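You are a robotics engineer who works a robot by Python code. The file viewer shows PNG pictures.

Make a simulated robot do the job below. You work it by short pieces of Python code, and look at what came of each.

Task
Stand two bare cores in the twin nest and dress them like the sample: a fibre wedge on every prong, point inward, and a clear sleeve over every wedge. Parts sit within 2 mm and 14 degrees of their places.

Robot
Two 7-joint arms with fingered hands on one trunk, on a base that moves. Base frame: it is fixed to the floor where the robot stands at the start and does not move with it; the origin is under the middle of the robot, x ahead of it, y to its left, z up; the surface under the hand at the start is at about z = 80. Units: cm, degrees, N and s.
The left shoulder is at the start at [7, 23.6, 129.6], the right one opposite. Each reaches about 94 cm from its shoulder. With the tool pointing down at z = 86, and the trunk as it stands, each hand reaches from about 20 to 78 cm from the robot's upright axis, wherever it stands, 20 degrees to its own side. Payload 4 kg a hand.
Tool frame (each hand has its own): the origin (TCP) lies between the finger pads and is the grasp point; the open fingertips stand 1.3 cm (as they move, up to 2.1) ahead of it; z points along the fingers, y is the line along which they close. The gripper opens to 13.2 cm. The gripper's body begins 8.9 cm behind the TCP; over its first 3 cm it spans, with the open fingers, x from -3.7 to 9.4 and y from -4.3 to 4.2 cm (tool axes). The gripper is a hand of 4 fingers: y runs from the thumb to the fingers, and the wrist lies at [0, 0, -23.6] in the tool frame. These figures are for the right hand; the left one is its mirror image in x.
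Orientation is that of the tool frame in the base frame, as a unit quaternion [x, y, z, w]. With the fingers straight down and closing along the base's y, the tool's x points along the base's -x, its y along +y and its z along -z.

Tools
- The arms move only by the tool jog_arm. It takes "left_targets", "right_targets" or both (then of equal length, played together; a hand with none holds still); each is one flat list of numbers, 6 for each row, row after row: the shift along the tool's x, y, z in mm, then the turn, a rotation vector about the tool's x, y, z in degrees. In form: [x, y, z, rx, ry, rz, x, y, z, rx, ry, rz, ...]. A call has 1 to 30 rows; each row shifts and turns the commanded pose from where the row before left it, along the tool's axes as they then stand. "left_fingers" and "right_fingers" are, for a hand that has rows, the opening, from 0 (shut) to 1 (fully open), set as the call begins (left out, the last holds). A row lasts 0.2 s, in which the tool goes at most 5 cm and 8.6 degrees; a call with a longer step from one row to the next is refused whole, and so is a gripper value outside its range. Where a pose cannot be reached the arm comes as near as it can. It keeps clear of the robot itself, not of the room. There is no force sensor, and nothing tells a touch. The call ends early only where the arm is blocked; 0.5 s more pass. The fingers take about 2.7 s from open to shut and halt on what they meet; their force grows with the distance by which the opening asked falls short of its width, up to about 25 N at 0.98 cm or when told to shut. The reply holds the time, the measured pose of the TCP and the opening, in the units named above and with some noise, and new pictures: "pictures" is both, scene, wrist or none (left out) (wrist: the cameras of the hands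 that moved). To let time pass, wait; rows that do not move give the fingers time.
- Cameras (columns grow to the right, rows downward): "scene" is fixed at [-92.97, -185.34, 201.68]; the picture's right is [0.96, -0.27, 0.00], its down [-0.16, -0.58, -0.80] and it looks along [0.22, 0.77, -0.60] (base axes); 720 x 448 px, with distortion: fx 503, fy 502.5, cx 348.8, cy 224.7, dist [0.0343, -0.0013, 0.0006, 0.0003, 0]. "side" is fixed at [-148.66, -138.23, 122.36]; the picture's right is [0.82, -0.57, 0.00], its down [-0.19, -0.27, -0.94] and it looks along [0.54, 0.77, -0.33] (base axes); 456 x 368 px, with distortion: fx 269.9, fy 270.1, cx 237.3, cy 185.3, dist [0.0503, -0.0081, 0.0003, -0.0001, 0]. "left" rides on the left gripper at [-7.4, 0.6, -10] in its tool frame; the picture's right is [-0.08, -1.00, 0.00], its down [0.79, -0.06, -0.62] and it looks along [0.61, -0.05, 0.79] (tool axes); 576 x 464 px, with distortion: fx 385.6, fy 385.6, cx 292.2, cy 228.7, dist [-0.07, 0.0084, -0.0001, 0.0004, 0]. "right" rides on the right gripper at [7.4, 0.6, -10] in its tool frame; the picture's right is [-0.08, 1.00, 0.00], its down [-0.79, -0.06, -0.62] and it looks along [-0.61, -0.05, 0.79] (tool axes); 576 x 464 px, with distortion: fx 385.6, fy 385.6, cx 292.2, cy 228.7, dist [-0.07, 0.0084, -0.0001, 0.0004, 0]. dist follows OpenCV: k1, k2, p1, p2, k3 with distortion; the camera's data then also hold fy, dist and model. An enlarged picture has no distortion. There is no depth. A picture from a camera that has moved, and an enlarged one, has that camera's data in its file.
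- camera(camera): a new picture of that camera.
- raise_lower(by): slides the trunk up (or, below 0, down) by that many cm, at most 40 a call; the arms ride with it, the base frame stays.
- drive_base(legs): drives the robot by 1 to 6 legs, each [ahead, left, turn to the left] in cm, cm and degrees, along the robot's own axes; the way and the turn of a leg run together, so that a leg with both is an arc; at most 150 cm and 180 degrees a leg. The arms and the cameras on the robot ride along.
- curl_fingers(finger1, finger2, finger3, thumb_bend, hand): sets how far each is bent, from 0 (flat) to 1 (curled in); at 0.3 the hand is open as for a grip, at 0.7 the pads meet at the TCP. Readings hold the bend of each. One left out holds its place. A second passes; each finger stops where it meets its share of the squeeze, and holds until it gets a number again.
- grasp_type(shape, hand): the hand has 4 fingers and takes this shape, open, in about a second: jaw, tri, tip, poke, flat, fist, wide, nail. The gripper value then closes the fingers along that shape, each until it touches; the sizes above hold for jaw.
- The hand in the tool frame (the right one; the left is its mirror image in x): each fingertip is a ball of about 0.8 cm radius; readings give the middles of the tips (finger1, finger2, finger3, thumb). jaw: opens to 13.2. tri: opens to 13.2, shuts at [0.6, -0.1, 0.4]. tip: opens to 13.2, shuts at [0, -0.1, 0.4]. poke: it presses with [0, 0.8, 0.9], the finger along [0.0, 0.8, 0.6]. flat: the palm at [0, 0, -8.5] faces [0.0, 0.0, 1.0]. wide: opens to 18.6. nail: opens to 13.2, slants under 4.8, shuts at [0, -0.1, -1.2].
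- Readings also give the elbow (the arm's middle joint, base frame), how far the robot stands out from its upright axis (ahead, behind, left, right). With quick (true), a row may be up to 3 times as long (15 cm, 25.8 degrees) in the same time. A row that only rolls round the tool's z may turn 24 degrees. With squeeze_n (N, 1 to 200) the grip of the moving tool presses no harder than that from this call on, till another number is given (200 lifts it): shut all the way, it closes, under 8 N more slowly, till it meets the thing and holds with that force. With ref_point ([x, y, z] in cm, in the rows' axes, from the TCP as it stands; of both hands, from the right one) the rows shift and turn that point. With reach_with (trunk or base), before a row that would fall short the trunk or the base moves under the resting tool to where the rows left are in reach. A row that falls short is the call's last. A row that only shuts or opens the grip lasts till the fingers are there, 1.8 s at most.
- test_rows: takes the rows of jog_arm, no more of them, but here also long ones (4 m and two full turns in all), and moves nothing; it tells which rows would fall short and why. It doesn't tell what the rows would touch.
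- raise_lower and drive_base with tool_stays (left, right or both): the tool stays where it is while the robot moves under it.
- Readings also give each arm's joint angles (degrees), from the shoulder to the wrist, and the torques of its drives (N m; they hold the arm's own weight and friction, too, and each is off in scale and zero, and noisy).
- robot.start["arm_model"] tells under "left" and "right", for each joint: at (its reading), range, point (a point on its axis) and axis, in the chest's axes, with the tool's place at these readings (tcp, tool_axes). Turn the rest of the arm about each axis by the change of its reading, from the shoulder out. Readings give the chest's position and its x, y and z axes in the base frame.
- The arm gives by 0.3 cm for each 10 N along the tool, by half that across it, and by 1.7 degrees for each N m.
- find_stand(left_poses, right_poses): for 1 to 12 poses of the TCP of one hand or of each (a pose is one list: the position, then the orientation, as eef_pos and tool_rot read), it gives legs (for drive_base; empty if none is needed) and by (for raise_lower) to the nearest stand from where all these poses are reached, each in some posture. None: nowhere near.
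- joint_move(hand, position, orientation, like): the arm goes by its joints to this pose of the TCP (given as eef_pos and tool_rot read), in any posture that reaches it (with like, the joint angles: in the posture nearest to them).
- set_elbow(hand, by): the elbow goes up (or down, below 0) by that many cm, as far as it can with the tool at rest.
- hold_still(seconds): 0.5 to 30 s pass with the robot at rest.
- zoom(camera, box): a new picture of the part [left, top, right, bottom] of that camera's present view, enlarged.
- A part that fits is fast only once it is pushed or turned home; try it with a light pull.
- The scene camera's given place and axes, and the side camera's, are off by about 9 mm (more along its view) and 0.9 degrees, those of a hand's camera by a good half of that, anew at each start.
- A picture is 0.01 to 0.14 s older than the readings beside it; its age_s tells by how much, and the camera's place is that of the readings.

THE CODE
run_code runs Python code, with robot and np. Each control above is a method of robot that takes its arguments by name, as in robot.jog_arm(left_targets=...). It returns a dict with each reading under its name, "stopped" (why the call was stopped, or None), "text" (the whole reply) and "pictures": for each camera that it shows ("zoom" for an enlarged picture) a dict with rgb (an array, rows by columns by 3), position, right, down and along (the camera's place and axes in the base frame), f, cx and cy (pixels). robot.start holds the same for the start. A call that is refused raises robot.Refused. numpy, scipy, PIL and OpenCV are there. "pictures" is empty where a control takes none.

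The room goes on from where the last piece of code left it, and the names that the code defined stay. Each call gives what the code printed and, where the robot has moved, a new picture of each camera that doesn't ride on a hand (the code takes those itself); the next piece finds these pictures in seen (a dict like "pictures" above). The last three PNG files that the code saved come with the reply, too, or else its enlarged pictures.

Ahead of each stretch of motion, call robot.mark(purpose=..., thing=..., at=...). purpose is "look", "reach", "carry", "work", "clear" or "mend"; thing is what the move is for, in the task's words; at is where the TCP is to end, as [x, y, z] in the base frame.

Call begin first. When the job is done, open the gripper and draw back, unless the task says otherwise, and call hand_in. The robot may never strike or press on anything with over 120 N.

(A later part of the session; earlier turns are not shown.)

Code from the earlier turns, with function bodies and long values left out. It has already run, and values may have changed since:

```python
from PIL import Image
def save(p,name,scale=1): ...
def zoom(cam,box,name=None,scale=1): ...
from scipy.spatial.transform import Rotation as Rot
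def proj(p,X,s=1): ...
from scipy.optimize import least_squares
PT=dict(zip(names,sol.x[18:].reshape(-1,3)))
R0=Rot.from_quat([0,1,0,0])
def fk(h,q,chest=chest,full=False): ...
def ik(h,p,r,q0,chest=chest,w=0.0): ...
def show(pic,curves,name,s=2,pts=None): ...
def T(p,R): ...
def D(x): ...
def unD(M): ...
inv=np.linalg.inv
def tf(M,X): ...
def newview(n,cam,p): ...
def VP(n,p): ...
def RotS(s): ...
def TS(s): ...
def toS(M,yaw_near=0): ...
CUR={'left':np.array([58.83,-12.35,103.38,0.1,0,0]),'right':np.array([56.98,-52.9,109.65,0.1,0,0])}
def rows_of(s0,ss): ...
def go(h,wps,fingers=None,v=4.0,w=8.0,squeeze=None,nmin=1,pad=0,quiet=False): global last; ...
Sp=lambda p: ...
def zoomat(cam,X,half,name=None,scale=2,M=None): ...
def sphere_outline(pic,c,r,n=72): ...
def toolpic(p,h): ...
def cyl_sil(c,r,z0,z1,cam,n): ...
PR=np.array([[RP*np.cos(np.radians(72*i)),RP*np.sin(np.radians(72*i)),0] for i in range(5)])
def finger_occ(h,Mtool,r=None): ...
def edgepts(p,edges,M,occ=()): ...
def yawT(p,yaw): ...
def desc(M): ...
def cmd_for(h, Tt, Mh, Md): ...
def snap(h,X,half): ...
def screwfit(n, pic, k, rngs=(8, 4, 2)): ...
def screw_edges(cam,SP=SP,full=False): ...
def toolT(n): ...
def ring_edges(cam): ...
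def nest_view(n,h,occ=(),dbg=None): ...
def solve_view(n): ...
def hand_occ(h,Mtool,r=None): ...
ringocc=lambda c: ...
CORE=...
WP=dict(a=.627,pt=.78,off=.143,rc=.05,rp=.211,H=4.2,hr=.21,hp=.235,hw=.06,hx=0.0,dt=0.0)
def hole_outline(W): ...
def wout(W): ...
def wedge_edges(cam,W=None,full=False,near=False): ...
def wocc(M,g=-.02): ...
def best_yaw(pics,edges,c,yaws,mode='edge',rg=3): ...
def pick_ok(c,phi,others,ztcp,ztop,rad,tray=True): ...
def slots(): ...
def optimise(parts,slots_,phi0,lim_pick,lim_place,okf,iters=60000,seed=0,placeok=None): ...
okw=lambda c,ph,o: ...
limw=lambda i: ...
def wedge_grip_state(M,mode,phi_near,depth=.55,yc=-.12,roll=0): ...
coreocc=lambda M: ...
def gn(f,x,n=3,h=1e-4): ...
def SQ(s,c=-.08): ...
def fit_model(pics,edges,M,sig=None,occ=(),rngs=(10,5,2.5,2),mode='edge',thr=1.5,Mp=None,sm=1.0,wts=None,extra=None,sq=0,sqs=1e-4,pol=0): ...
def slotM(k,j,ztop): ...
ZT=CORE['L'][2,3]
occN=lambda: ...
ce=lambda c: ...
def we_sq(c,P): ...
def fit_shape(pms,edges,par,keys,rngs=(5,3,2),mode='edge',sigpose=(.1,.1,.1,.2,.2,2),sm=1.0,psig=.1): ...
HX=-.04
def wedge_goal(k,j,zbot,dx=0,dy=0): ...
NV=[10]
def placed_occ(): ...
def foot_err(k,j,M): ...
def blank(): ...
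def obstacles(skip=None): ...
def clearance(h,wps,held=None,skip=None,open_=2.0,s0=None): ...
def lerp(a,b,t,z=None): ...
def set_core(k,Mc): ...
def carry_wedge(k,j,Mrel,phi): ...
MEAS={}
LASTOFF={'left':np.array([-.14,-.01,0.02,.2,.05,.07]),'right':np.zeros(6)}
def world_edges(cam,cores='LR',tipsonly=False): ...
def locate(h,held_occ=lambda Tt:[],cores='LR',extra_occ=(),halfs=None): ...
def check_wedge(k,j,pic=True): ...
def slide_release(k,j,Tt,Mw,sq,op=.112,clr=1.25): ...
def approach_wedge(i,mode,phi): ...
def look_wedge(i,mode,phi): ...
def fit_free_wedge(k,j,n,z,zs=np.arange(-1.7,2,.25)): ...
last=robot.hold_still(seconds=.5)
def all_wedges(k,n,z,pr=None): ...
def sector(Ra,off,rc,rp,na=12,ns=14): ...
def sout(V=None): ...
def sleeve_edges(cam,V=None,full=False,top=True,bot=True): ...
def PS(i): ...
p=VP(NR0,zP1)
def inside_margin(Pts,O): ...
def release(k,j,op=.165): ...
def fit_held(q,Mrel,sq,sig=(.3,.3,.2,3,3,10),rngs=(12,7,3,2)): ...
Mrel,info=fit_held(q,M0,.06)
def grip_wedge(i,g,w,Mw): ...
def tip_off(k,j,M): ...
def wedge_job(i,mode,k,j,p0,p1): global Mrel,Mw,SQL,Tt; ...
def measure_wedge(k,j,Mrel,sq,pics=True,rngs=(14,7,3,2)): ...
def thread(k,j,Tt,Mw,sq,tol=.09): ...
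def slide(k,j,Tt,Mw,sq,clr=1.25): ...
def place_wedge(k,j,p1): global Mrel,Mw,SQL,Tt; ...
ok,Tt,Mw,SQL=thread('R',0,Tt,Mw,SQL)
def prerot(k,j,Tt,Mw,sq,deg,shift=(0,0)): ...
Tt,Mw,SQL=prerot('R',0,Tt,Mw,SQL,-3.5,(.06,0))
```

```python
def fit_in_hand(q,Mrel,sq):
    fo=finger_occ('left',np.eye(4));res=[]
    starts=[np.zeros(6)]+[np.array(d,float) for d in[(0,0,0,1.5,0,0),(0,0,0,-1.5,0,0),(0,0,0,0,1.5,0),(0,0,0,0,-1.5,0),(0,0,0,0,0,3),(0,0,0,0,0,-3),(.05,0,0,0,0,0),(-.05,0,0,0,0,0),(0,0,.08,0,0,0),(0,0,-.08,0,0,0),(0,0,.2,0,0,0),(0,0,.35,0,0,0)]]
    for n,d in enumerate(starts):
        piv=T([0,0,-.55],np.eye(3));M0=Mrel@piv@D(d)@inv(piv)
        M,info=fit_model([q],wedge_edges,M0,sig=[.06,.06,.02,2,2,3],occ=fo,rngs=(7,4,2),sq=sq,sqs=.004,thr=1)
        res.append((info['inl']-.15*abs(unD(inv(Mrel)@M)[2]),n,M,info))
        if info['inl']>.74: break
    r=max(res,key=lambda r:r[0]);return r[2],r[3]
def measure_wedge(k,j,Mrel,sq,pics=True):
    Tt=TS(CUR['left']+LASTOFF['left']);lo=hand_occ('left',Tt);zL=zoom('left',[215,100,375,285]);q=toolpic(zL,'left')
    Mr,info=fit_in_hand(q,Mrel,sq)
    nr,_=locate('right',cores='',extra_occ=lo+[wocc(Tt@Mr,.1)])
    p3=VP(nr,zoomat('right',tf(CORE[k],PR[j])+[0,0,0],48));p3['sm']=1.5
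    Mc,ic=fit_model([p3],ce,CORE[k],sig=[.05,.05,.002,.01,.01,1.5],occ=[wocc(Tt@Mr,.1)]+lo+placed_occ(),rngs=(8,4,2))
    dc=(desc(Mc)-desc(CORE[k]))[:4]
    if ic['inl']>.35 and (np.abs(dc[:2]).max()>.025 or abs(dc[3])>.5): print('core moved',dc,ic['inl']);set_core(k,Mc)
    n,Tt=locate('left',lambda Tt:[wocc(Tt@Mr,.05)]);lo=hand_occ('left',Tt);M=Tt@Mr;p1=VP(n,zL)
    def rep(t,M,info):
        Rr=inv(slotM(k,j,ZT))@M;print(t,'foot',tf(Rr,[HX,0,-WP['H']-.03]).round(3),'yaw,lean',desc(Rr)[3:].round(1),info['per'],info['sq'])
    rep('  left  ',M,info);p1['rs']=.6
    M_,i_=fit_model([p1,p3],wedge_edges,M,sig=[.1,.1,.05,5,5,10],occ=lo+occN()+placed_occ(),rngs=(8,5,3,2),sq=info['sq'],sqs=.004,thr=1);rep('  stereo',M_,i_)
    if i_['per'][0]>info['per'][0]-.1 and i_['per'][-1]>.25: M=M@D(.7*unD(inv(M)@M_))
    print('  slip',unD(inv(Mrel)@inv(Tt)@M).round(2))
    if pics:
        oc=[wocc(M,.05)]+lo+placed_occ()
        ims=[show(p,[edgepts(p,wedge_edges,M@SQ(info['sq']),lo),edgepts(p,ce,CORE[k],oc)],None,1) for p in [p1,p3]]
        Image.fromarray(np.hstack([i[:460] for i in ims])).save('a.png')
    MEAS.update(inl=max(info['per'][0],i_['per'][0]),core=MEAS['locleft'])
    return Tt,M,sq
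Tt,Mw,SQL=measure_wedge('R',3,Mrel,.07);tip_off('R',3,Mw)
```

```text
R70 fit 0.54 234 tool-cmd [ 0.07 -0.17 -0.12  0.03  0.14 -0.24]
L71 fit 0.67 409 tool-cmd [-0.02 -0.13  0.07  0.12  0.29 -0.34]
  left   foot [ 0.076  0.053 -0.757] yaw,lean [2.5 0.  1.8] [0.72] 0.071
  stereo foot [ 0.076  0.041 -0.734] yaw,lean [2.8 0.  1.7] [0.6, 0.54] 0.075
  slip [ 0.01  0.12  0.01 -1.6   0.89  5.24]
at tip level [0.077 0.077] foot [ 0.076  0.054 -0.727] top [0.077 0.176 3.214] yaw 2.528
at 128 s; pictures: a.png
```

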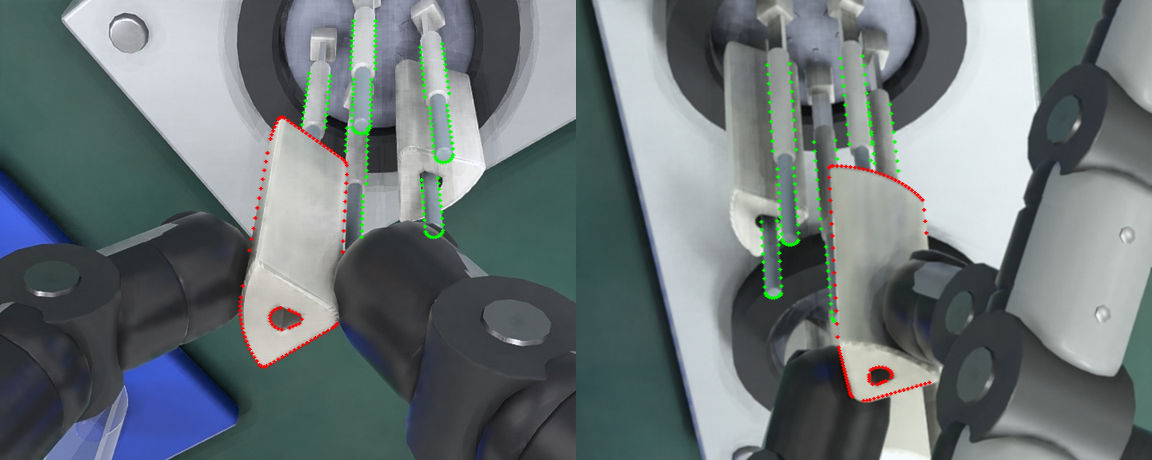

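```python
def slide(k,j,Tt,Mw,sq,clr=1.25):
    e,hb=foot_err(k,j,Mw);Mrel=inv(Tt)@Mw;d=desc(inv(slotM(k,j,ZT))@Mw)
    F=tf(Tt,last['left_fingertips'])[[1,3]];c=CORE[k][:2,3];inner=F[np.argmin(np.linalg.norm(F[:,:2]-c,axis=1))]
    dz=min(inner[2]-(ZT+clr),2.4+hb)
    if abs(d[3])>1.5 or np.hypot(d[4],d[5])>.9:
        w=cmd_for('left',Tt,Mw,wedge_goal(k,j,ZT+hb-dz));w0=w.copy();w0[2]=CUR['left'][2]-.7
    else:
        e=tf(Mw,[HX,0,-1.8])-tf(CORE[k],PR[j]);e[2]=0
        w0=CUR['left'].copy();w0[:3]-=e*.8;w0[2]-=.6;w=w0.copy();w[2]=CUR['left'][2]-dz
    go('left',[w0,w],v=.45,w=1.5,quiet=True)
    Tt,Mw,sq=measure_wedge(k,j,Mrel,sq);sl=unD(inv(Mrel)@inv(Tt)@Mw)
    assert MEAS['inl']>.4 and abs(sl[2])<.3
    return Tt,Mw,sq
Tt,Mw,SQL=slide('R',3,Tt,Mw,.07);tip_off('R',3,Mw);print((inv(Tt)@Mw)[:3,3],toS(inv(Tt)@Mw@T([0,0,0],R0)))
release('R',3)
```

```text
R72 fit 0.54 206 tool-cmd [ 0.07 -0.18 -0.1   0.01  0.15 -0.22]
L73 fit 0.63 381 tool-cmd [-0.07 -0.13  0.04  0.05 -0.42 -0.35]
  left   foot [ 0.063  0.016 -2.167] yaw,lean [-0.3 -0.3 -0.9] [0.79] 0.073
  stereo foot [ 0.065  0.006 -2.147] yaw,lean [-0.6 -0.4 -1. ] [0.64, 0.45] 0.074
  slip [ 0.   -0.01  0.    0.98  0.39 -0.22]
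at tip level [ 0.051 -0.018] foot [ 0.062  0.016 -2.137] top [ 0.042 -0.047  1.806] yaw -0.292
[ 0.128  0.019 -0.218] [   0.128    0.019   -0.218  -99.844   -5.726 -175.072]
left width 2.05 tips [0.03, 1.9, 0.66] [0.05, -1.95, 0.5] None t 131.2
L74 fit 0.65 208 tool-cmd [-0.07 -0.1   0.05  0.03 -0.28 -0.17]
  core [-0.01 -0.01 -0.02 -0.1  -0.19  0.23] 0.7
SEATED ('R', 3) [-0.03  0.03 -1.79 -0.1   0.04  0.39] 0.74
at 131 s; pictures: scene, side, a.png, c.png
```

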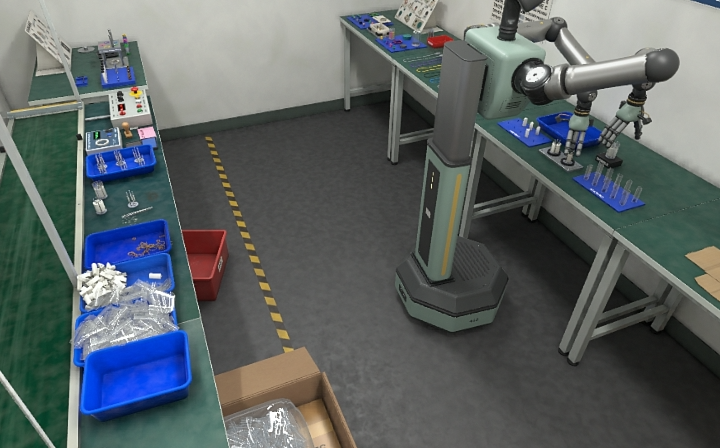

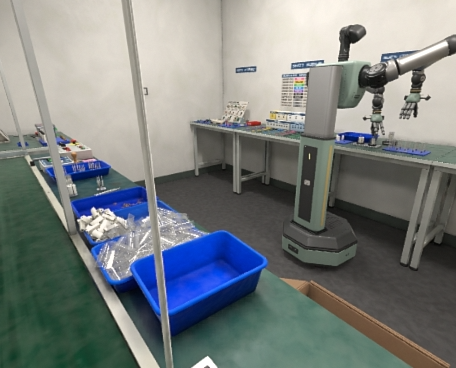

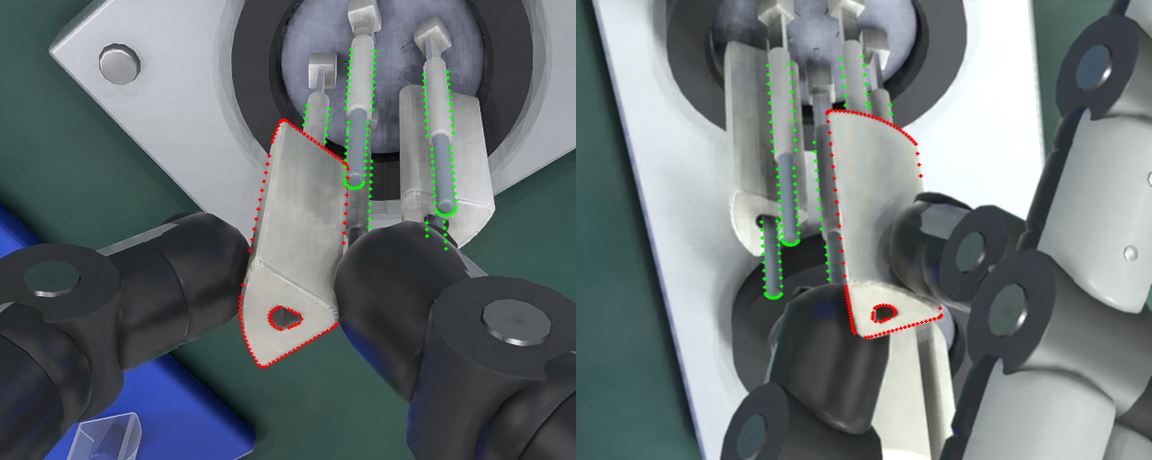

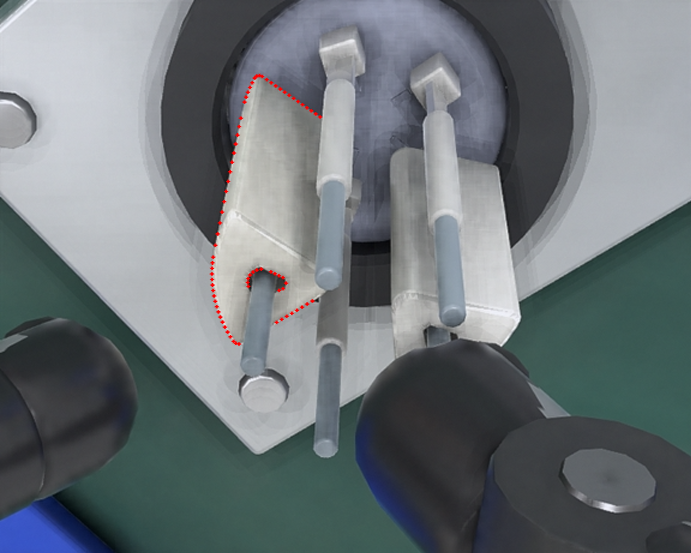

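```python
def place_wedge(k,j,p1):
    global Tt,Mw,SQL,Mrel
    carry_wedge(k,j,Mrel,p1)
    Tt,Mw,SQL=measure_wedge(k,j,Mrel,.072);assert MEAS['inl']>.5 and MEAS['core']>.3
    ok,Tt,Mw,SQL=thread(k,j,Tt,Mw,SQL,tol=.1)
    if ok: Tt,Mw,SQL=slide(k,j,Tt,Mw,SQL)
    return ok
OFFN=np.array([-.06,-.1,.08,0,0,-.1]);OFFW=np.array([-.1,.03,.06,-.1,-.1,.1])
if wedge_job(4,0,'R',2,198,166): release('R',2)
```

```text
clear (np.float64(0.86), 'w4', 1, [51.6, -0.2, 87.0, 108.5])
left cmd [ 51.56  -0.16  87.04 108.54  -4.4   -0.1 ] read-cmd [-0.13  0.18 -0.01 -0.06 -0.02  0.04] w 2.06 j [100.5, 40.0, -124.3, 120.0, -61.9, -1.8, 4.3] t 134.2
wedge 4 [ 0.104 -0.017 -0.019  0.126] 0.79
clear (np.float64(0.73), 'w9', 3, [51.7, -0.2, 84.9, 108.7])
before closing [-0.1   0.12  0.05] 0.83
left width 1.12 tips [0.04, 1.27, 0.5] [0.08, -1.61, 0.33] None t 136.7
in hand [-0.26 -0.01  0.09  0.21 -3.83 -0.89] [-0.12 -0.06 -0.04] 0.79 0.071
clear (np.float64(0.75), 'coreL', 10, [53.0, -14.5, 93.3, 90.3])
left cmd [ 54.09 -26.52  92.94  76.62  -0.71  -0.3 ] read-cmd [ 0.02  0.11 -0.04  0.14  0.01 -0.11] w 0.01 j [101.7, -2.5, -112.3, 97.3, -66.4, 9.3, -4.0] t 140.2
R76 fit 0.55 331 tool-cmd [ 0.02 -0.16 -0.08  0.01  0.24 -0.2 ]
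core moved [-0.026 -0.014  0.     0.062] 0.58
L77 fit 0.61 192 tool-cmd [-0.2  -0.01  0.04  0.17  0.15 -0.19]
  left   foot [-0.    -0.052  0.862] yaw,lean [ 4.6  2.6 -0.4] [0.21] 0.072
  stereo foot [ 0.028 -0.058  0.846] yaw,lean [ 8.3  0.6 -1.9] [0.2, 0.24] 0.069
  slip [ 0.04  0.   -0.    0.55  2.45  4.53]
Traceback (most recent call last):
  File "code74", line 10, in <module>
    if wedge_job(4,0,'R',2,198,166): release('R',2)
       ~~~~~~~~~^^^^^^^^^^^^^^^^^^^
  File "code67", line 25, in wedge_job
    ok=place_wedge(k,j,p1);tip_off(k,j,Mw);return ok
  File "code74", line 5, in place_wedge
    Tt,Mw,SQL=measure_wedge(k,j,Mrel,.072);assert MEAS['inl']>.5 and MEAS['core']>.3
                                                  ^^^^^^^^^^^^^^^^^^^^^^^^^^^^^^^^^^
AssertionError
at 140 s; pictures: scene, side, b.png, a.png
```

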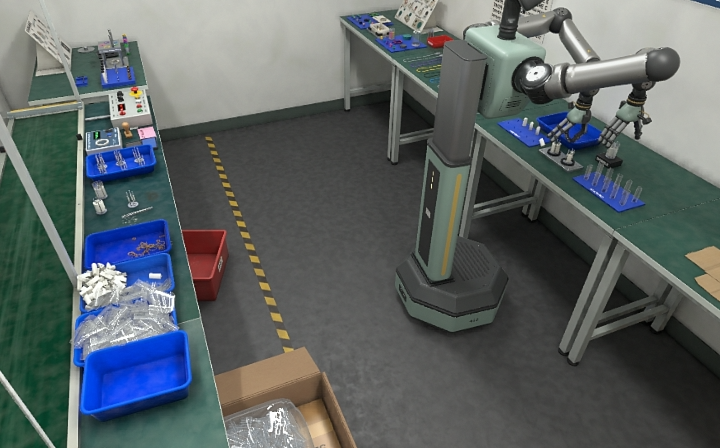

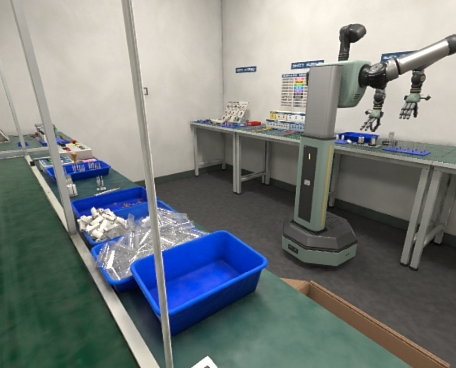

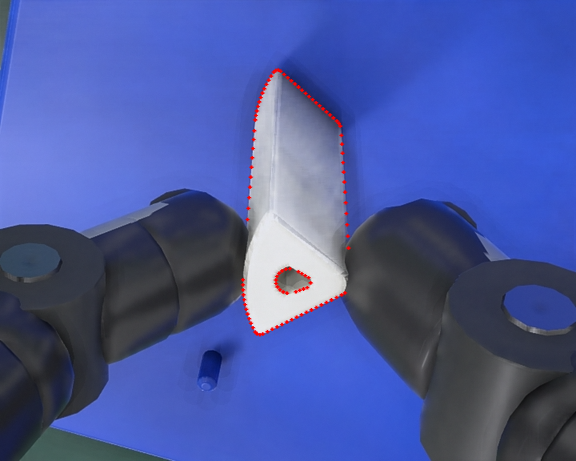

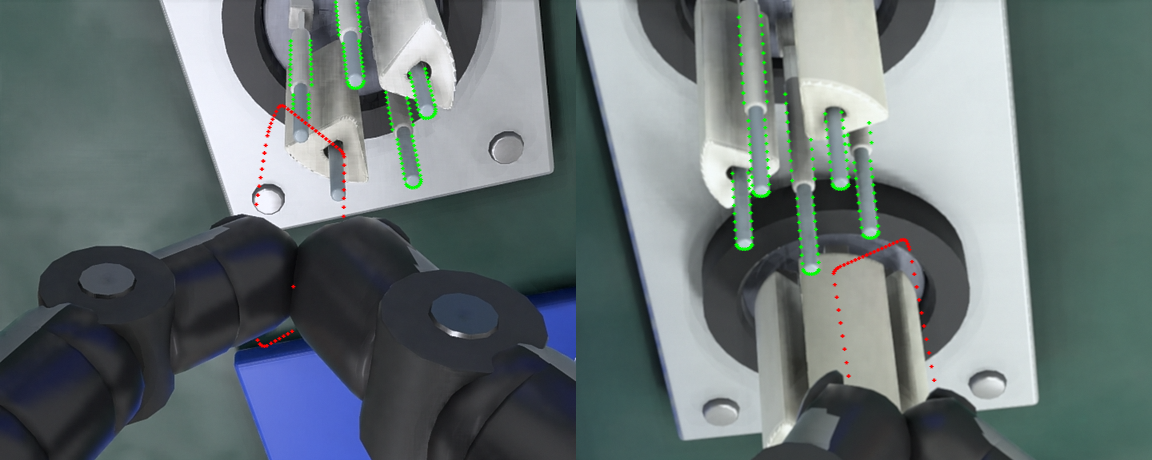

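```python
zoom('scene',[496,110,590,175],'a.png',1.8)
zd_r=zoom('right',[260,280,410,440],'b.png',2)
save(robot.camera(camera='left')['pictures']['left'],'l.png',1.3)
```

```text
at 140 s; pictures: a.png, b.png, l.png
```

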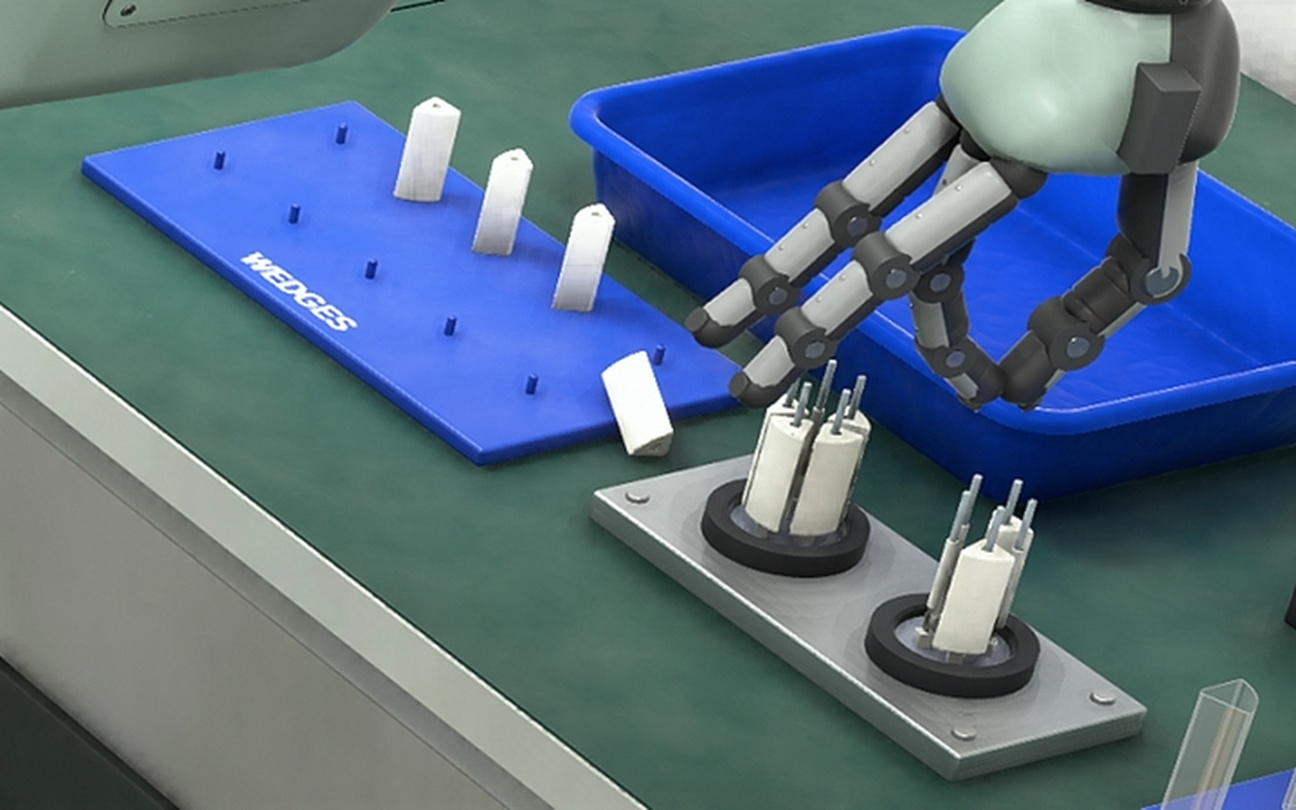

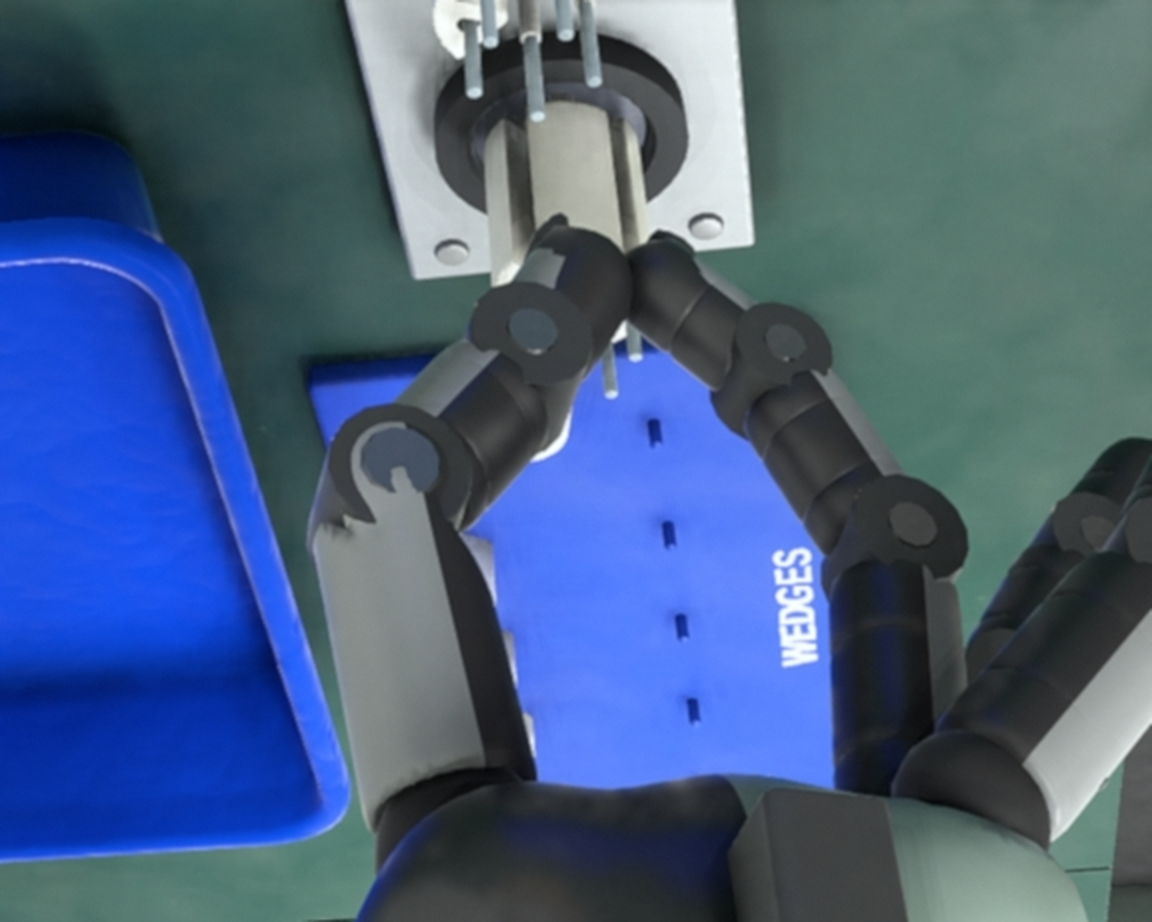

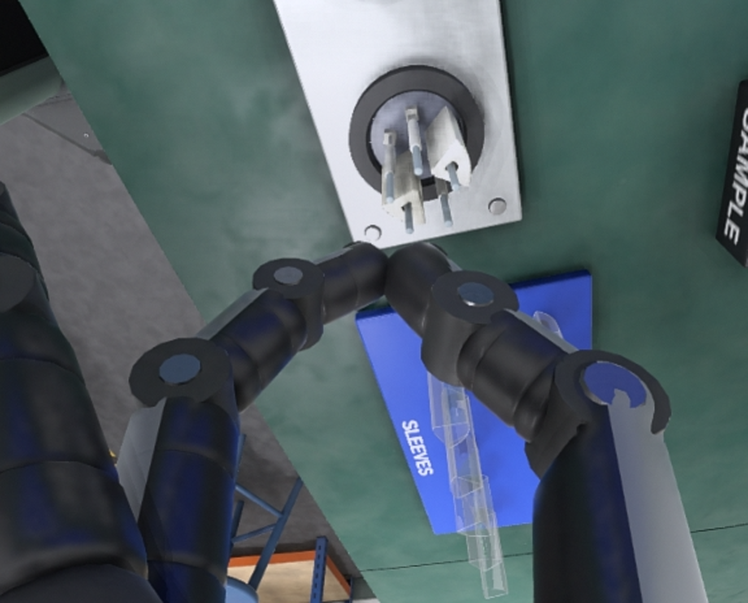

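```python
zf1=zoom('scene',[534,136,550,150],'a.png',1.5);zf2=zoomat('side',[55,-8,81.5],14,'b.png',1.2)
p=Sp(zf1)
print(proj(p,[PT['w5']*[1,1,0]+[0,0,81.95],PT['w10']*[1,1,0]+[0,0,81.95],PT['s2']],1.5),PT['wb1'],PT['wb3'])
```

```text
Traceback (most recent call last):
  File "code76", line 2, in <module>
    zf1=zoom('scene',[534,136,550,150],'a.png',1.5);zf2=zoomat('side',[55,-8,81.5],14,'b.png',1.2)
                                                        ~~~~~~^^^^^^^^^^^^^^^^^^^^^^^^^^^^^^^^^^^^
  File "code18", line 8, in zoomat
    q=withT(p,camT(p)@D(MC[cam]) if M is None else M)
                        ~~^^^^^
KeyError: 'side'
at 140 s; pictures: a.png
```

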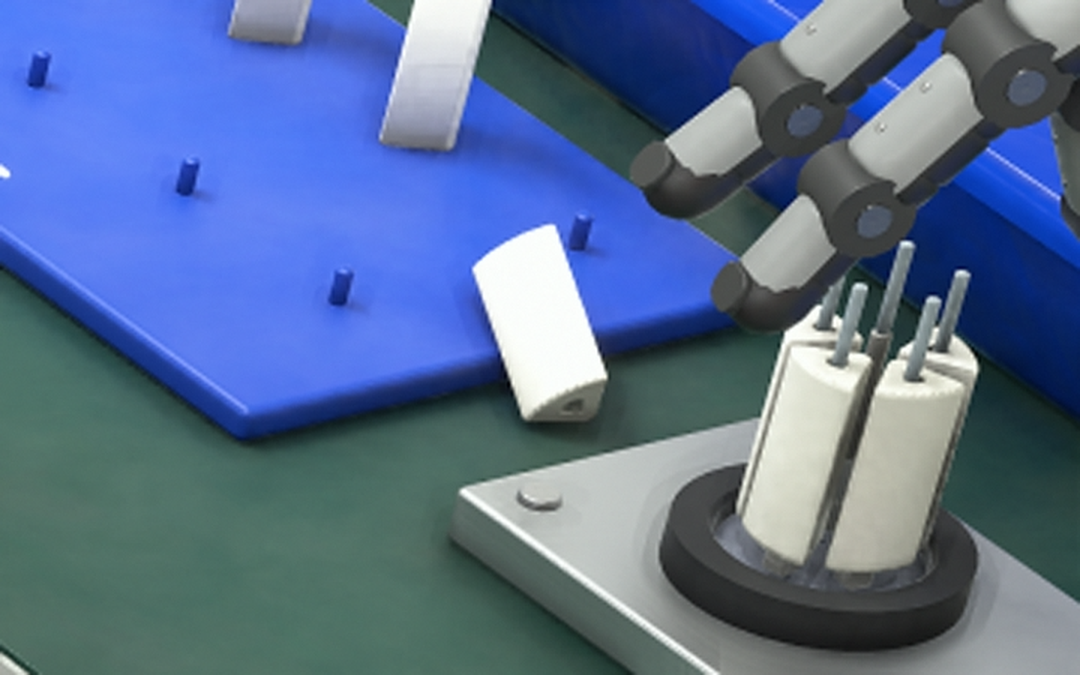

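```python
p=Sp(zf1);O=wout(WP);ci=O[np.argmax(O[:,1])];H_=WP['H'];ZTAB=PT['wb1'][2]-.6;print(ci,ZTAB)
px=np.array([(524,419),(607,377),(596,420),(572,404),(473,270),(553,224)]);best=None
for sgn in(1,-1):
    L3=np.array([[ci[0],sgn*ci[1],-H_],[ci[0],-sgn*ci[1],-H_],[-.78,0,-H_],[-.04,0,-H_],[ci[0],sgn*ci[1],0],[ci[0],-sgn*ci[1],0]])
    for t in range(12):
        M0=T([54,-6,82],Rot.random(random_state=t))
        so=least_squares(lambda x:np.r_[(proj(p,tf(M0@D(x),L3),1.5)-px).ravel(),(tf(M0@D(x),L3[0])[2]-ZTAB-.02)*100],np.zeros(6))
        if best is None or so.cost<best[0]: best=(so.cost,M0@D(so.x),sgn)
print(best[0],best[2]);MF=best[1]
lowz=lambda M:np.array([(tf(M,np.c_[O,np.full(len(O),-H_)])[:,2].min()-ZTAB)*100])
MF,info=fit_model([p],wedge_edges,MF,sig=[.5,.5,.5,10,10,10],rngs=(5,3,2),extra=lowz,sm=1.3);print(MF.round(3),info,tf(MF,[0,0,-H_]))
show(p,[edgepts(p,wedge_edges,MF)],'a.png',1.5);
```

```text
[0.32 0.91] 80.23209937436411
14.437595471452893 -1
[[-0.77   0.611  0.183 55.094]
 [-0.1   -0.4    0.911 -6.372]
 [ 0.63   0.683  0.369 82.252]
 [ 0.     0.     0.     1.   ]] {'med': 0.12, 'inl': 0.4, 'n': 47, 'per': [0.4], 'sq': -0.0} [54.371 -9.964 80.798]
at 140 s; pictures: a.png
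```

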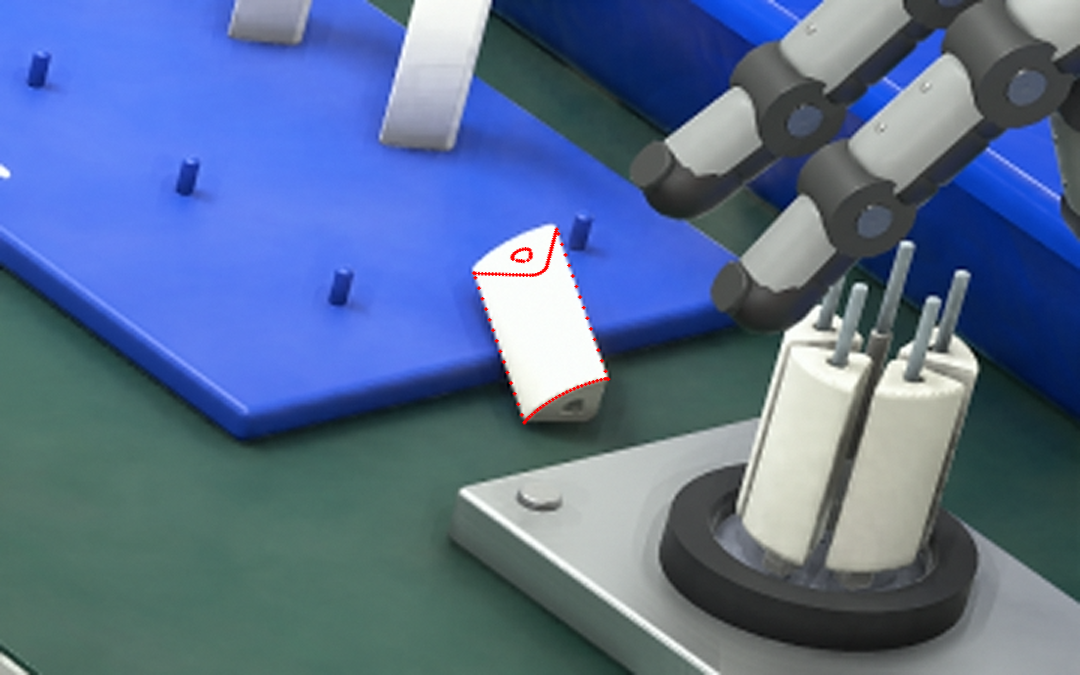

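```python
def wedge_edges_g(cam,W=None,full=False):
    W=W or WP;O=wout(W);t=np.roll(O,-1,0)-np.roll(O,1,0);t/=np.linalg.norm(t,axis=1)[:,None];n=np.c_[t[:,1],-t[:,0]]
    d=cam[:2]-O;fac=(n*d).sum(1)/np.linalg.norm(d,axis=1);z=lambda A,v:np.c_[A,np.full(len(A),v)]
    ang=np.arctan2(d[:,0]*cam[1]-d[:,1]*cam[0],d@cam[:2]);Hh,ht=hole_outline(W);m=14;P=[];Tn=[];k=[]
    for ze,vis,sg in((0,cam[2]>0,-1),(-W['H'],cam[2]<-W['H'],1)):
        P.append(z(O,ze+(sg*W['dt'] if vis and ze==0 else (-.03 if ze==0 else 0))));Tn.append(z(t,0));k.append(fac<-.03 if vis else fac>.05)
        P.append(z(Hh,ze if ze==0 else ze-.04));Tn.append(z(ht,0));k.append(np.full(len(Hh),vis))
    for i in(ang.argmin(),ang.argmax()):
        P.append(np.c_[np.tile(O[i],(m,1)),np.linspace(-.2,-W['H']+.2,m)]);Tn.append(np.tile([0,0,1.],(m,1)));k.append(np.ones(m,bool))
    P,Tn,k=np.vstack(P),np.vstack(Tn),np.concatenate(k)
    return (P,Tn,k) if full else (P[k],Tn[k])
MF,info=fit_model([p],wedge_edges_g,MF,sig=[.5,.5,.5,10,10,10],rngs=(5,3,2),extra=lowz,sm=1.3);print(MF.round(3),info)
def lying_grip(MF,st=.55,pitch=0):
    fb=tf(MF,[1.146,-1.226,-st]);tb=tf(MF,[-1.04,.927,-st]);y=fb-tb;print('balls',fb,tb,np.degrees(np.arcsin(y[2]/np.linalg.norm(y))))
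    s=np.array([0,0,0,np.degrees(np.arctan2(y[1],y[0]))%360-90,-4.0-np.degrees(np.arcsin(y[2]/np.linalg.norm(y))),pitch]);s[:3]=(fb+tb)/2-RotS(s).apply([0,-.06,.42]);return s
ch=np.array(last['chest position']);q0=np.array(last['left_joint angles'])
for pitch in(0,15):
  gF=lying_grip(MF,pitch=pitch);print(gF);Mr=inv(TS(gF))@MF
  for k,j in(('R',1),('R',2),('L',1)):
    Td=wedge_goal(k,j,ZT-2)@inv(Mr);s=toS(Td,0);print(k,j,s.round(1))
    q=q0.copy();sA=gF+[0,0,8,0,0,0]
    for t in np.linspace(0,1,12): q,e=ik('left',lerp(sA,s,t)[:3],RotS(lerp(sA,s,t)),q,ch,.3)
    print('   ',q.round(0),round(e,2),'elbow',fk('left',q,ch,True)[2][3].round(0),'wrist',tf(Td,[0,0,-23.6]).round(0),'idle',tf(Td,[[2.3,9,-.2],[2.3,3.3,-8]]).round(1).tolist())
```

```text
[[-0.772  0.606  0.191 55.201]
 [-0.083 -0.394  0.915 -6.199]
 [ 0.63   0.691  0.355 82.198]
 [ 0.     0.     0.     1.   ]] {'med': 0.11, 'inl': 0.79, 'n': 93, 'per': [0.79], 'sq': 0.0}
balls [53.469 -6.314 81.878] [56.461 -6.981 81.988] -2.060838623921477
[54.92  -6.638 82.355 77.434 -1.939  0.   ]
R 1 [ 55.  -25.3  89.8 -37.9  -1.8 -69.2]
    [  77.  -54. -189.  112. -113.  -71.   28.] 0.19 elbow [ 37. -24. 122.] wrist [ 37. -12.  98.] idle [[59.7, -17.5, 87.9], [50.4, -17.7, 90.5]]
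R 2 [ 53.7 -26.6  89.8  34.1  -1.8 -69.2]
    [  71.  -52. -150.   58. -109.  -16.  -21.] 0.04 elbow [ 36. -25. 120.] wrist [ 36. -39.  98.] idle [[47.7, -19.7, 87.9], [45.1, -28.6, 90.5]]
L 1 [ 55.3 -16.7  89.8 -80.9  -1.8 -69.2]
    [  22.   52.  -53.  109.  -31.   13. -235.] 0.0 elbow [ 28.  30. 109.] wrist [51.  5. 98.] idle [[64.0, -14.1, 87.9], [57.1, -7.9, 90.5]]
balls [53.469 -6.314 81.878] [56.461 -6.981 81.988] -2.060838623921477
[54.944 -6.531 82.34  77.434 -1.939 15.   ]
R 1 [ 55.1 -25.3  89.9 -37.8  -1.9 -54.2]
    [   9.   28.  -64.  125.   18.  -56. -253.] 0.0 elbow [24. 18. 98.] wrist [ 40. -14. 104.] idle [[59.3, -17.2, 88.4], [50.8, -18.0, 92.8]]
R 2 [ 53.8 -26.5  89.9  34.2  -1.9 -54.2]
    [  90.  -45. -135.   77.  -97.   -9.  -20.] 0.03 elbow [ 41. -22. 127.] wrist [ 38. -38. 104.] idle [[47.3, -20.0, 88.4], [45.5, -28.4, 92.8]]
L 1 [ 55.3 -16.7  89.9 -80.8  -1.9 -54.2]
    [  36.   53.  -63.  115.  -38.   -2. -224.] 0.0 elbow [ 33.  30. 112.] wrist [ 52.   2. 104.] idle [[63.9, -13.7, 88.4], [57.1, -8.4, 92.8]]
at 140 s; pictures: none, as the robot has not moved
```

```python
import re
def tst2(h,wps):
    t=robot.test_rows(**{h+'_targets':rows_of(CUR[h],[np.array(w,float) for w in wps])})['text'];return t.split('\n')[0][:260]
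for pitch in(0,15,25):
  gF=lying_grip(MF,pitch=pitch);Mr=inv(TS(gF))@MF
  for k,j,yn in(('R',1,-40),('R',2,30),('R',4,176),('L',1,-80),('L',1,280),('R',1,320)):
    s=toS(wedge_goal(k,j,ZT-2)@inv(Mr),yn);sA=gF+[0,0,9,0,0,0];sB=s+[0,0,5,0,0,0]
    print(pitch,k,j,s[3:].round(0),tst2('left',[sA,gF,sA]+[lerp(sA,sB,t) for t in(.25,.5,.75,1)]+[s]))
```

```text
balls [53.469 -6.314 81.878] [56.461 -6.981 81.988] -2.060838623921477
0 R 1 [-38.  -2. -69.] left hand would fall short: row 6, 7, 8 (row 6: the arm would meet the robot's body; short by 1.4 cm and 10.0 degrees; another posture of the arm reaches the last pose; with reach_with the robot looks for a place from which the rows are in reach)
0 R 2 [ 34.  -2. -69.] left hand would fall short: row 6, 7, 8 (row 6: the arm would meet the robot's body; short by 4.9 cm and 20.0 degrees; no clear posture reaches the last pose from here; it does with the base -7.1 cm ahead and -7.1 to the left and the trunk moved by 15.0; it do
0 R 4 [178.  -2. -69.] left hand would fall short: row 6, 7, 8 (row 6: joint 2, 5 at its end (1 is at the shoulder); short by 5.3 cm and 30.0 degrees; no clear posture reaches the last pose from here; it does with the base 10.0 cm ahead and 0.0 to the left and the trunk moved by -15
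0 L 1 [-81.  -2. -69.] left hand would fall short: row 6, 7, 8 (row 6: joint 3, 7 at its end (1 is at the shoulder); short by 0.3 cm and 7.0 degrees; another posture of the arm reaches the last pose; with reach_with the robot looks for a place from which the rows are in reach)
0 L 1 [279.  -2. -69.] every row is in reach
0 R 1 [322.  -2. -69.] every row is in reach
balls [53.469 -6.314 81.878] [56.461 -6.981 81.988] -2.060838623921477
15 R 1 [-38.  -2. -54.] every row is in reach
15 R 2 [ 34.  -2. -54.] left hand would fall short: row 6, 7, 8 (row 6: the arm would meet the robot's body; short by 1.7 cm and 6.0 degrees; the last pose is in reach with the trunk moved by 10.0 cm; with reach_with the robot looks for a place from which the rows are in reach)
15 R 4 [178.  -2. -54.] left hand would fall short: row 6, 7, 8 (row 6: joint 2, 5 at its end (1 is at the shoulder); short by 1.4 cm and 7.0 degrees; the last pose is in reach with the trunk moved by -5.0 cm; with reach_with the robot looks for a place from which the rows are in rea
15 L 1 [-81.  -2. -54.] left hand would fall short: row 7, 8 (row 7: joint 3, 7 at its end (1 is at the shoulder); short by 1.5 cm and 27.0 degrees; another posture of the arm reaches the last pose; with reach_with the robot looks for a place from which the rows are in reach)
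15 L 1 [279.  -2. -54.] every row is in reach
15 R 1 [322.  -2. -54.] every row is in reach
balls [53.469 -6.314 81.878] [56.461 -6.981 81.988] -2.060838623921477
25 R 1 [-38.  -2. -44.] every row is in reach
25 R 2 [ 34.  -2. -44.] left hand would fall short: row 7, 8 (row 7: the arm would meet the robot's body; short by 4.2 cm and 17.0 degrees; the last pose is in reach with the trunk moved by 10.0 cm; with reach_with the robot looks for a place from which the rows are in reach)
25 R 4 [178.  -2. -44.] left hand would fall short: row 7, 8 (row 7: joint 2, 3 at its end (1 is at the shoulder); short by 2.0 cm and 11.0 degrees; the last pose is in reach with the trunk moved by -5.0 cm; with reach_with the robot looks for a place from which the rows are in reach
25 L 1 [-81.  -2. -44.] left hand would fall short: row 7, 8 (row 7: joint 3, 7 at its end (1 is at the shoulder); short by 0.8 cm and 15.0 degrees; another posture of the arm reaches the last pose; with reach_with the robot looks for a place from which the rows are in reach)
25 L 1 [279.  -2. -44.] every row is in reach
25 R 1 [322.  -2. -44.] left hand would fall short: row 7 (row 7: joint 5, 7 at its end (1 is at the shoulder); short by 2.7 cm and 35.0 degrees; another posture of the arm reaches the last pose; with reach_with the robot looks for a place from which the rows are in reach)
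at 140 s; pictures: scene, side
```

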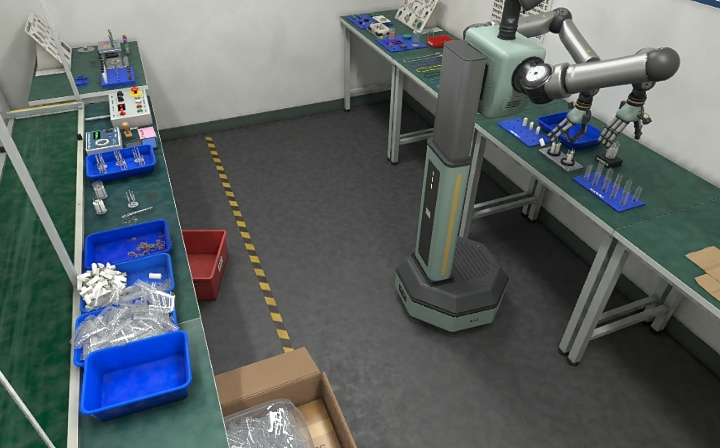

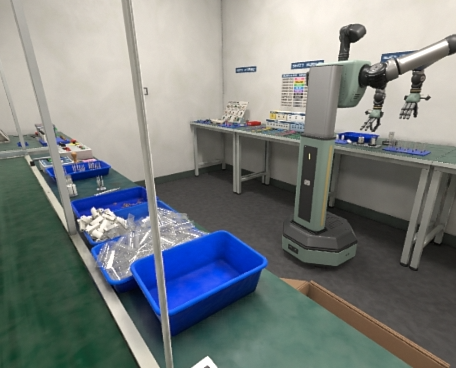

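```python
PITCH=22;gF=lying_grip(MF,pitch=PITCH);hv=gF-OFFW;hv[2]+=2.6
a=CUR['left'].copy();b=lerp(a,hv,.8,92.0);b[3:]=lerp(a,hv,.7)[3:];c=hv.copy();c[2]+=2.5
print(clearance('left',[b,c,hv]),tst2('left',[b,c,hv]))
robot.mark(purpose='mend',thing='fibre wedge',at=[float(x) for x in gF[:3]])
go('left',[b,c,hv],v=[3.5,2.5,1.5],fingers=.18,pad=1)
zq=zoomat('left',tf(MF,[0,0,-2]),80);NV[0]+=1;nF='L%d'%NV[0];newview(nF,'left',zq);Tt=toolT(nF);pq=VP(nF,zq);best=None
for d in[(0,0,0),(.15,0,0),(-.15,0,0),(0,.2,0),(0,-.2,0),(0,0,.15),(0,0,-.15)]:
    M,info=fit_model([pq],wedge_edges_g,T(d,np.eye(3))@MF,sig=[.3,.3,.3,3,3,3],rngs=(16,9,4,2),occ=finger_occ('left',Tt))
    if best is None or info['inl']>best[1]['inl']: best=M,info
MF2,info=best;print(unD(inv(MF)@MF2),MF2[:3,3]-MF[:3,3],info)
show(pq,[edgepts(pq,wedge_edges_g,MF2,finger_occ('left',Tt))],'a.png');save(robot.camera(camera='left')['pictures']['left'],'l.png',1.2)
```

```text
balls [53.469 -6.314 81.878] [56.461 -6.981 81.988] -2.060838623921477
(np.float64(2.39), 'coreL', 0, [54.6, -16.9, 92.4, 77.0]) every row is in reach
left cmd [55.05 -6.51 84.86 77.53 -1.84 21.9 ] read-cmd [ 0.03  0.09  0.03  0.15 -0.16 -0.13] w 2.26 j [92.6, 42.0, -123.3, 108.5, -43.5, 7.4, -38.7] t 143.3
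[-0.076  0.064 -0.089 -0.275  0.892  0.34 ] [ 0.08  -0.1   -0.035] {'med': 0.15, 'inl': 0.79, 'n': 81, 'per': [0.79], 'sq': 0.0}
at 143 s; pictures: scene, side, a.png, l.png
```

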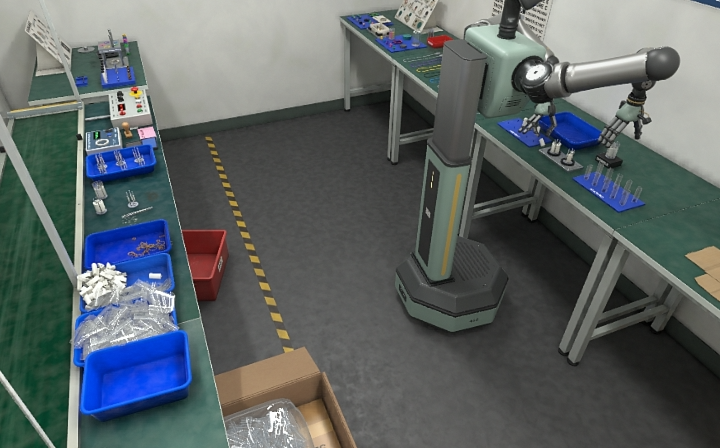

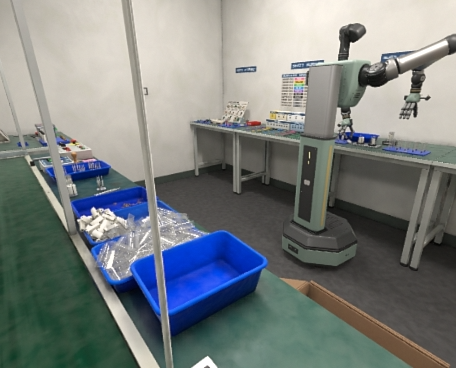

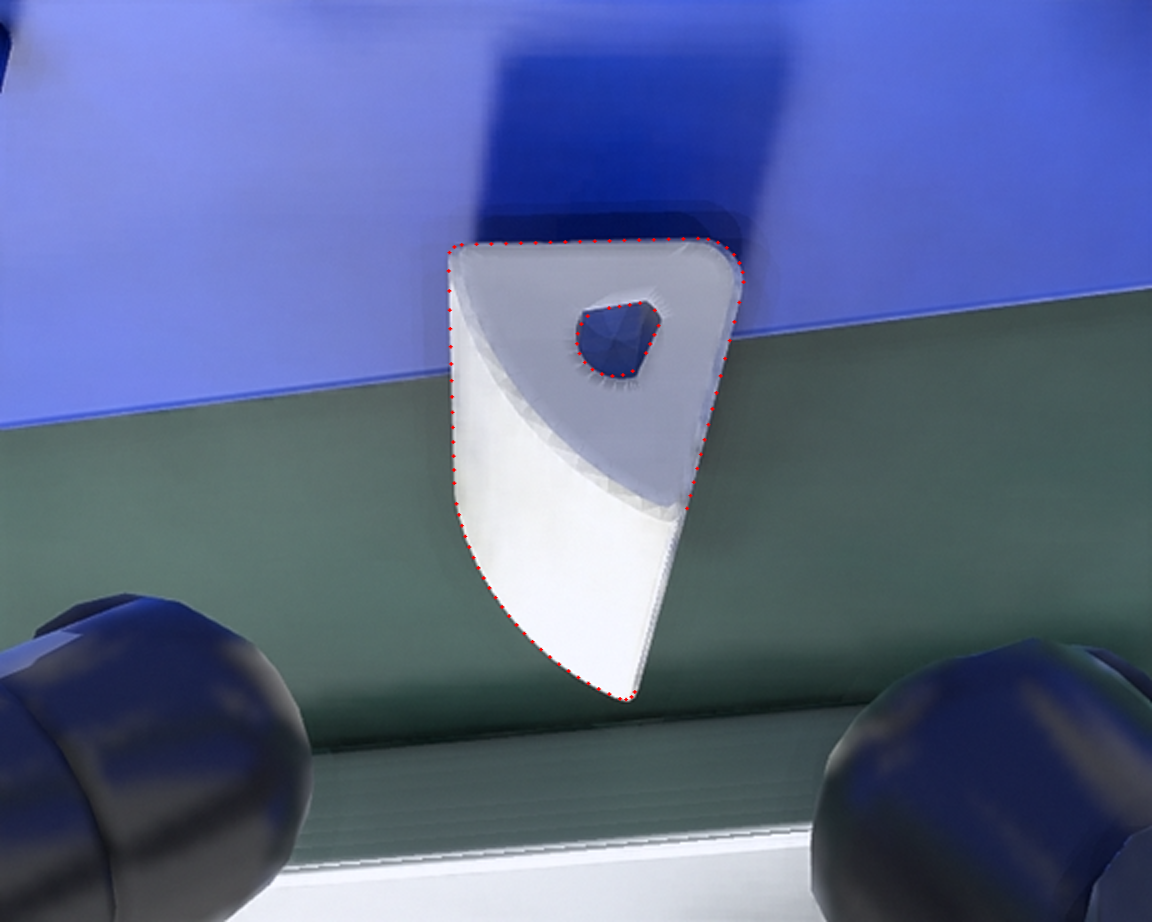

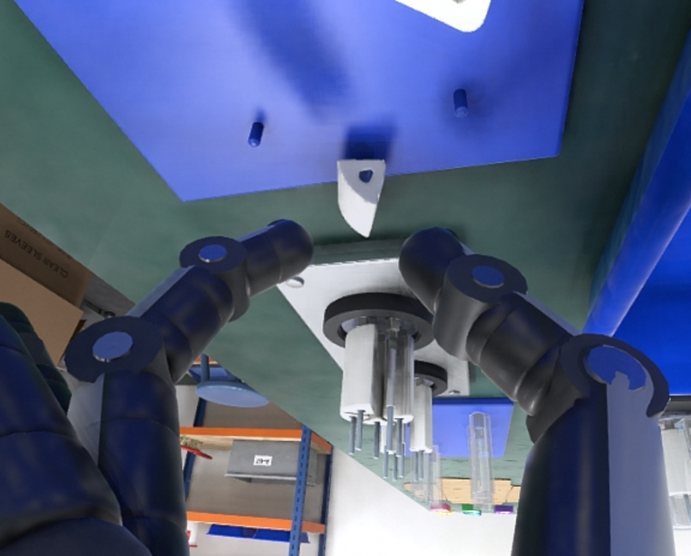

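```python
gF=lying_grip(MF2,st=.6,pitch=PITCH);w=toS(TS(CUR['left'])@inv(Tt)@TS(gF),CUR['left'][3]);w[4:]=CUR['left'][4:];w[3]=CUR['left'][3]
w0=w.copy();w0[2]+=1.2
go('left',[w0,w],v=.7)
Mrel=inv(TS(gF))@MF2;fo=finger_occ('left',np.eye(4))
def SQd(s,ang): return yawT([0,0,0],ang)@SQ(s,0)@yawT([0,0,0],-ang)
q=toolpic(zoom('left',[215,125,375,295]),'left')
M1,info=fit_model([q],wedge_edges_g,Mrel,sig=[.3,.3,.15,.3,.3,.3],rngs=(20,12,6,3,2),occ=fo);d=M1[:3,3]-Mrel[:3,3];print('before closing',d,info,RotS(w).apply(d))
show(q,[edgepts(q,wedge_edges_g,M1,fo)]+[sphere_outline(q,np.array(last['left_fingertips'][i]),.8) for i in(1,3)],'a.png',1.5)
print(tf(inv(M1),np.array(last['left_fingertips'])[[1,3]]))
zoomat('scene',MF2[:3,3],12,'b.png',1.3);
```

```text
balls [53.541 -6.472 81.822] [56.54  -7.111 81.924] -1.9040633901201856
left cmd [55.05 -6.58 82.02 77.53 -1.84 21.9 ] read-cmd [ 0.12  0.04  0.38  0.06  0.11 -0.06] w 2.34 j [89.2, 40.6, -123.8, 105.4, -41.3, 6.2, -40.7] t 144.7
before closing [0.274 0.15  0.595] {'med': 0.3, 'inl': 0.41, 'n': 59, 'per': [0.41], 'sq': 0.0} [-0.265 -0.428 -0.445]
[[ 1.616 -1.325  0.08 ]
 [-1.36   1.528  0.014]]
at 145 s; pictures: scene, side, a.png, b.png
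```

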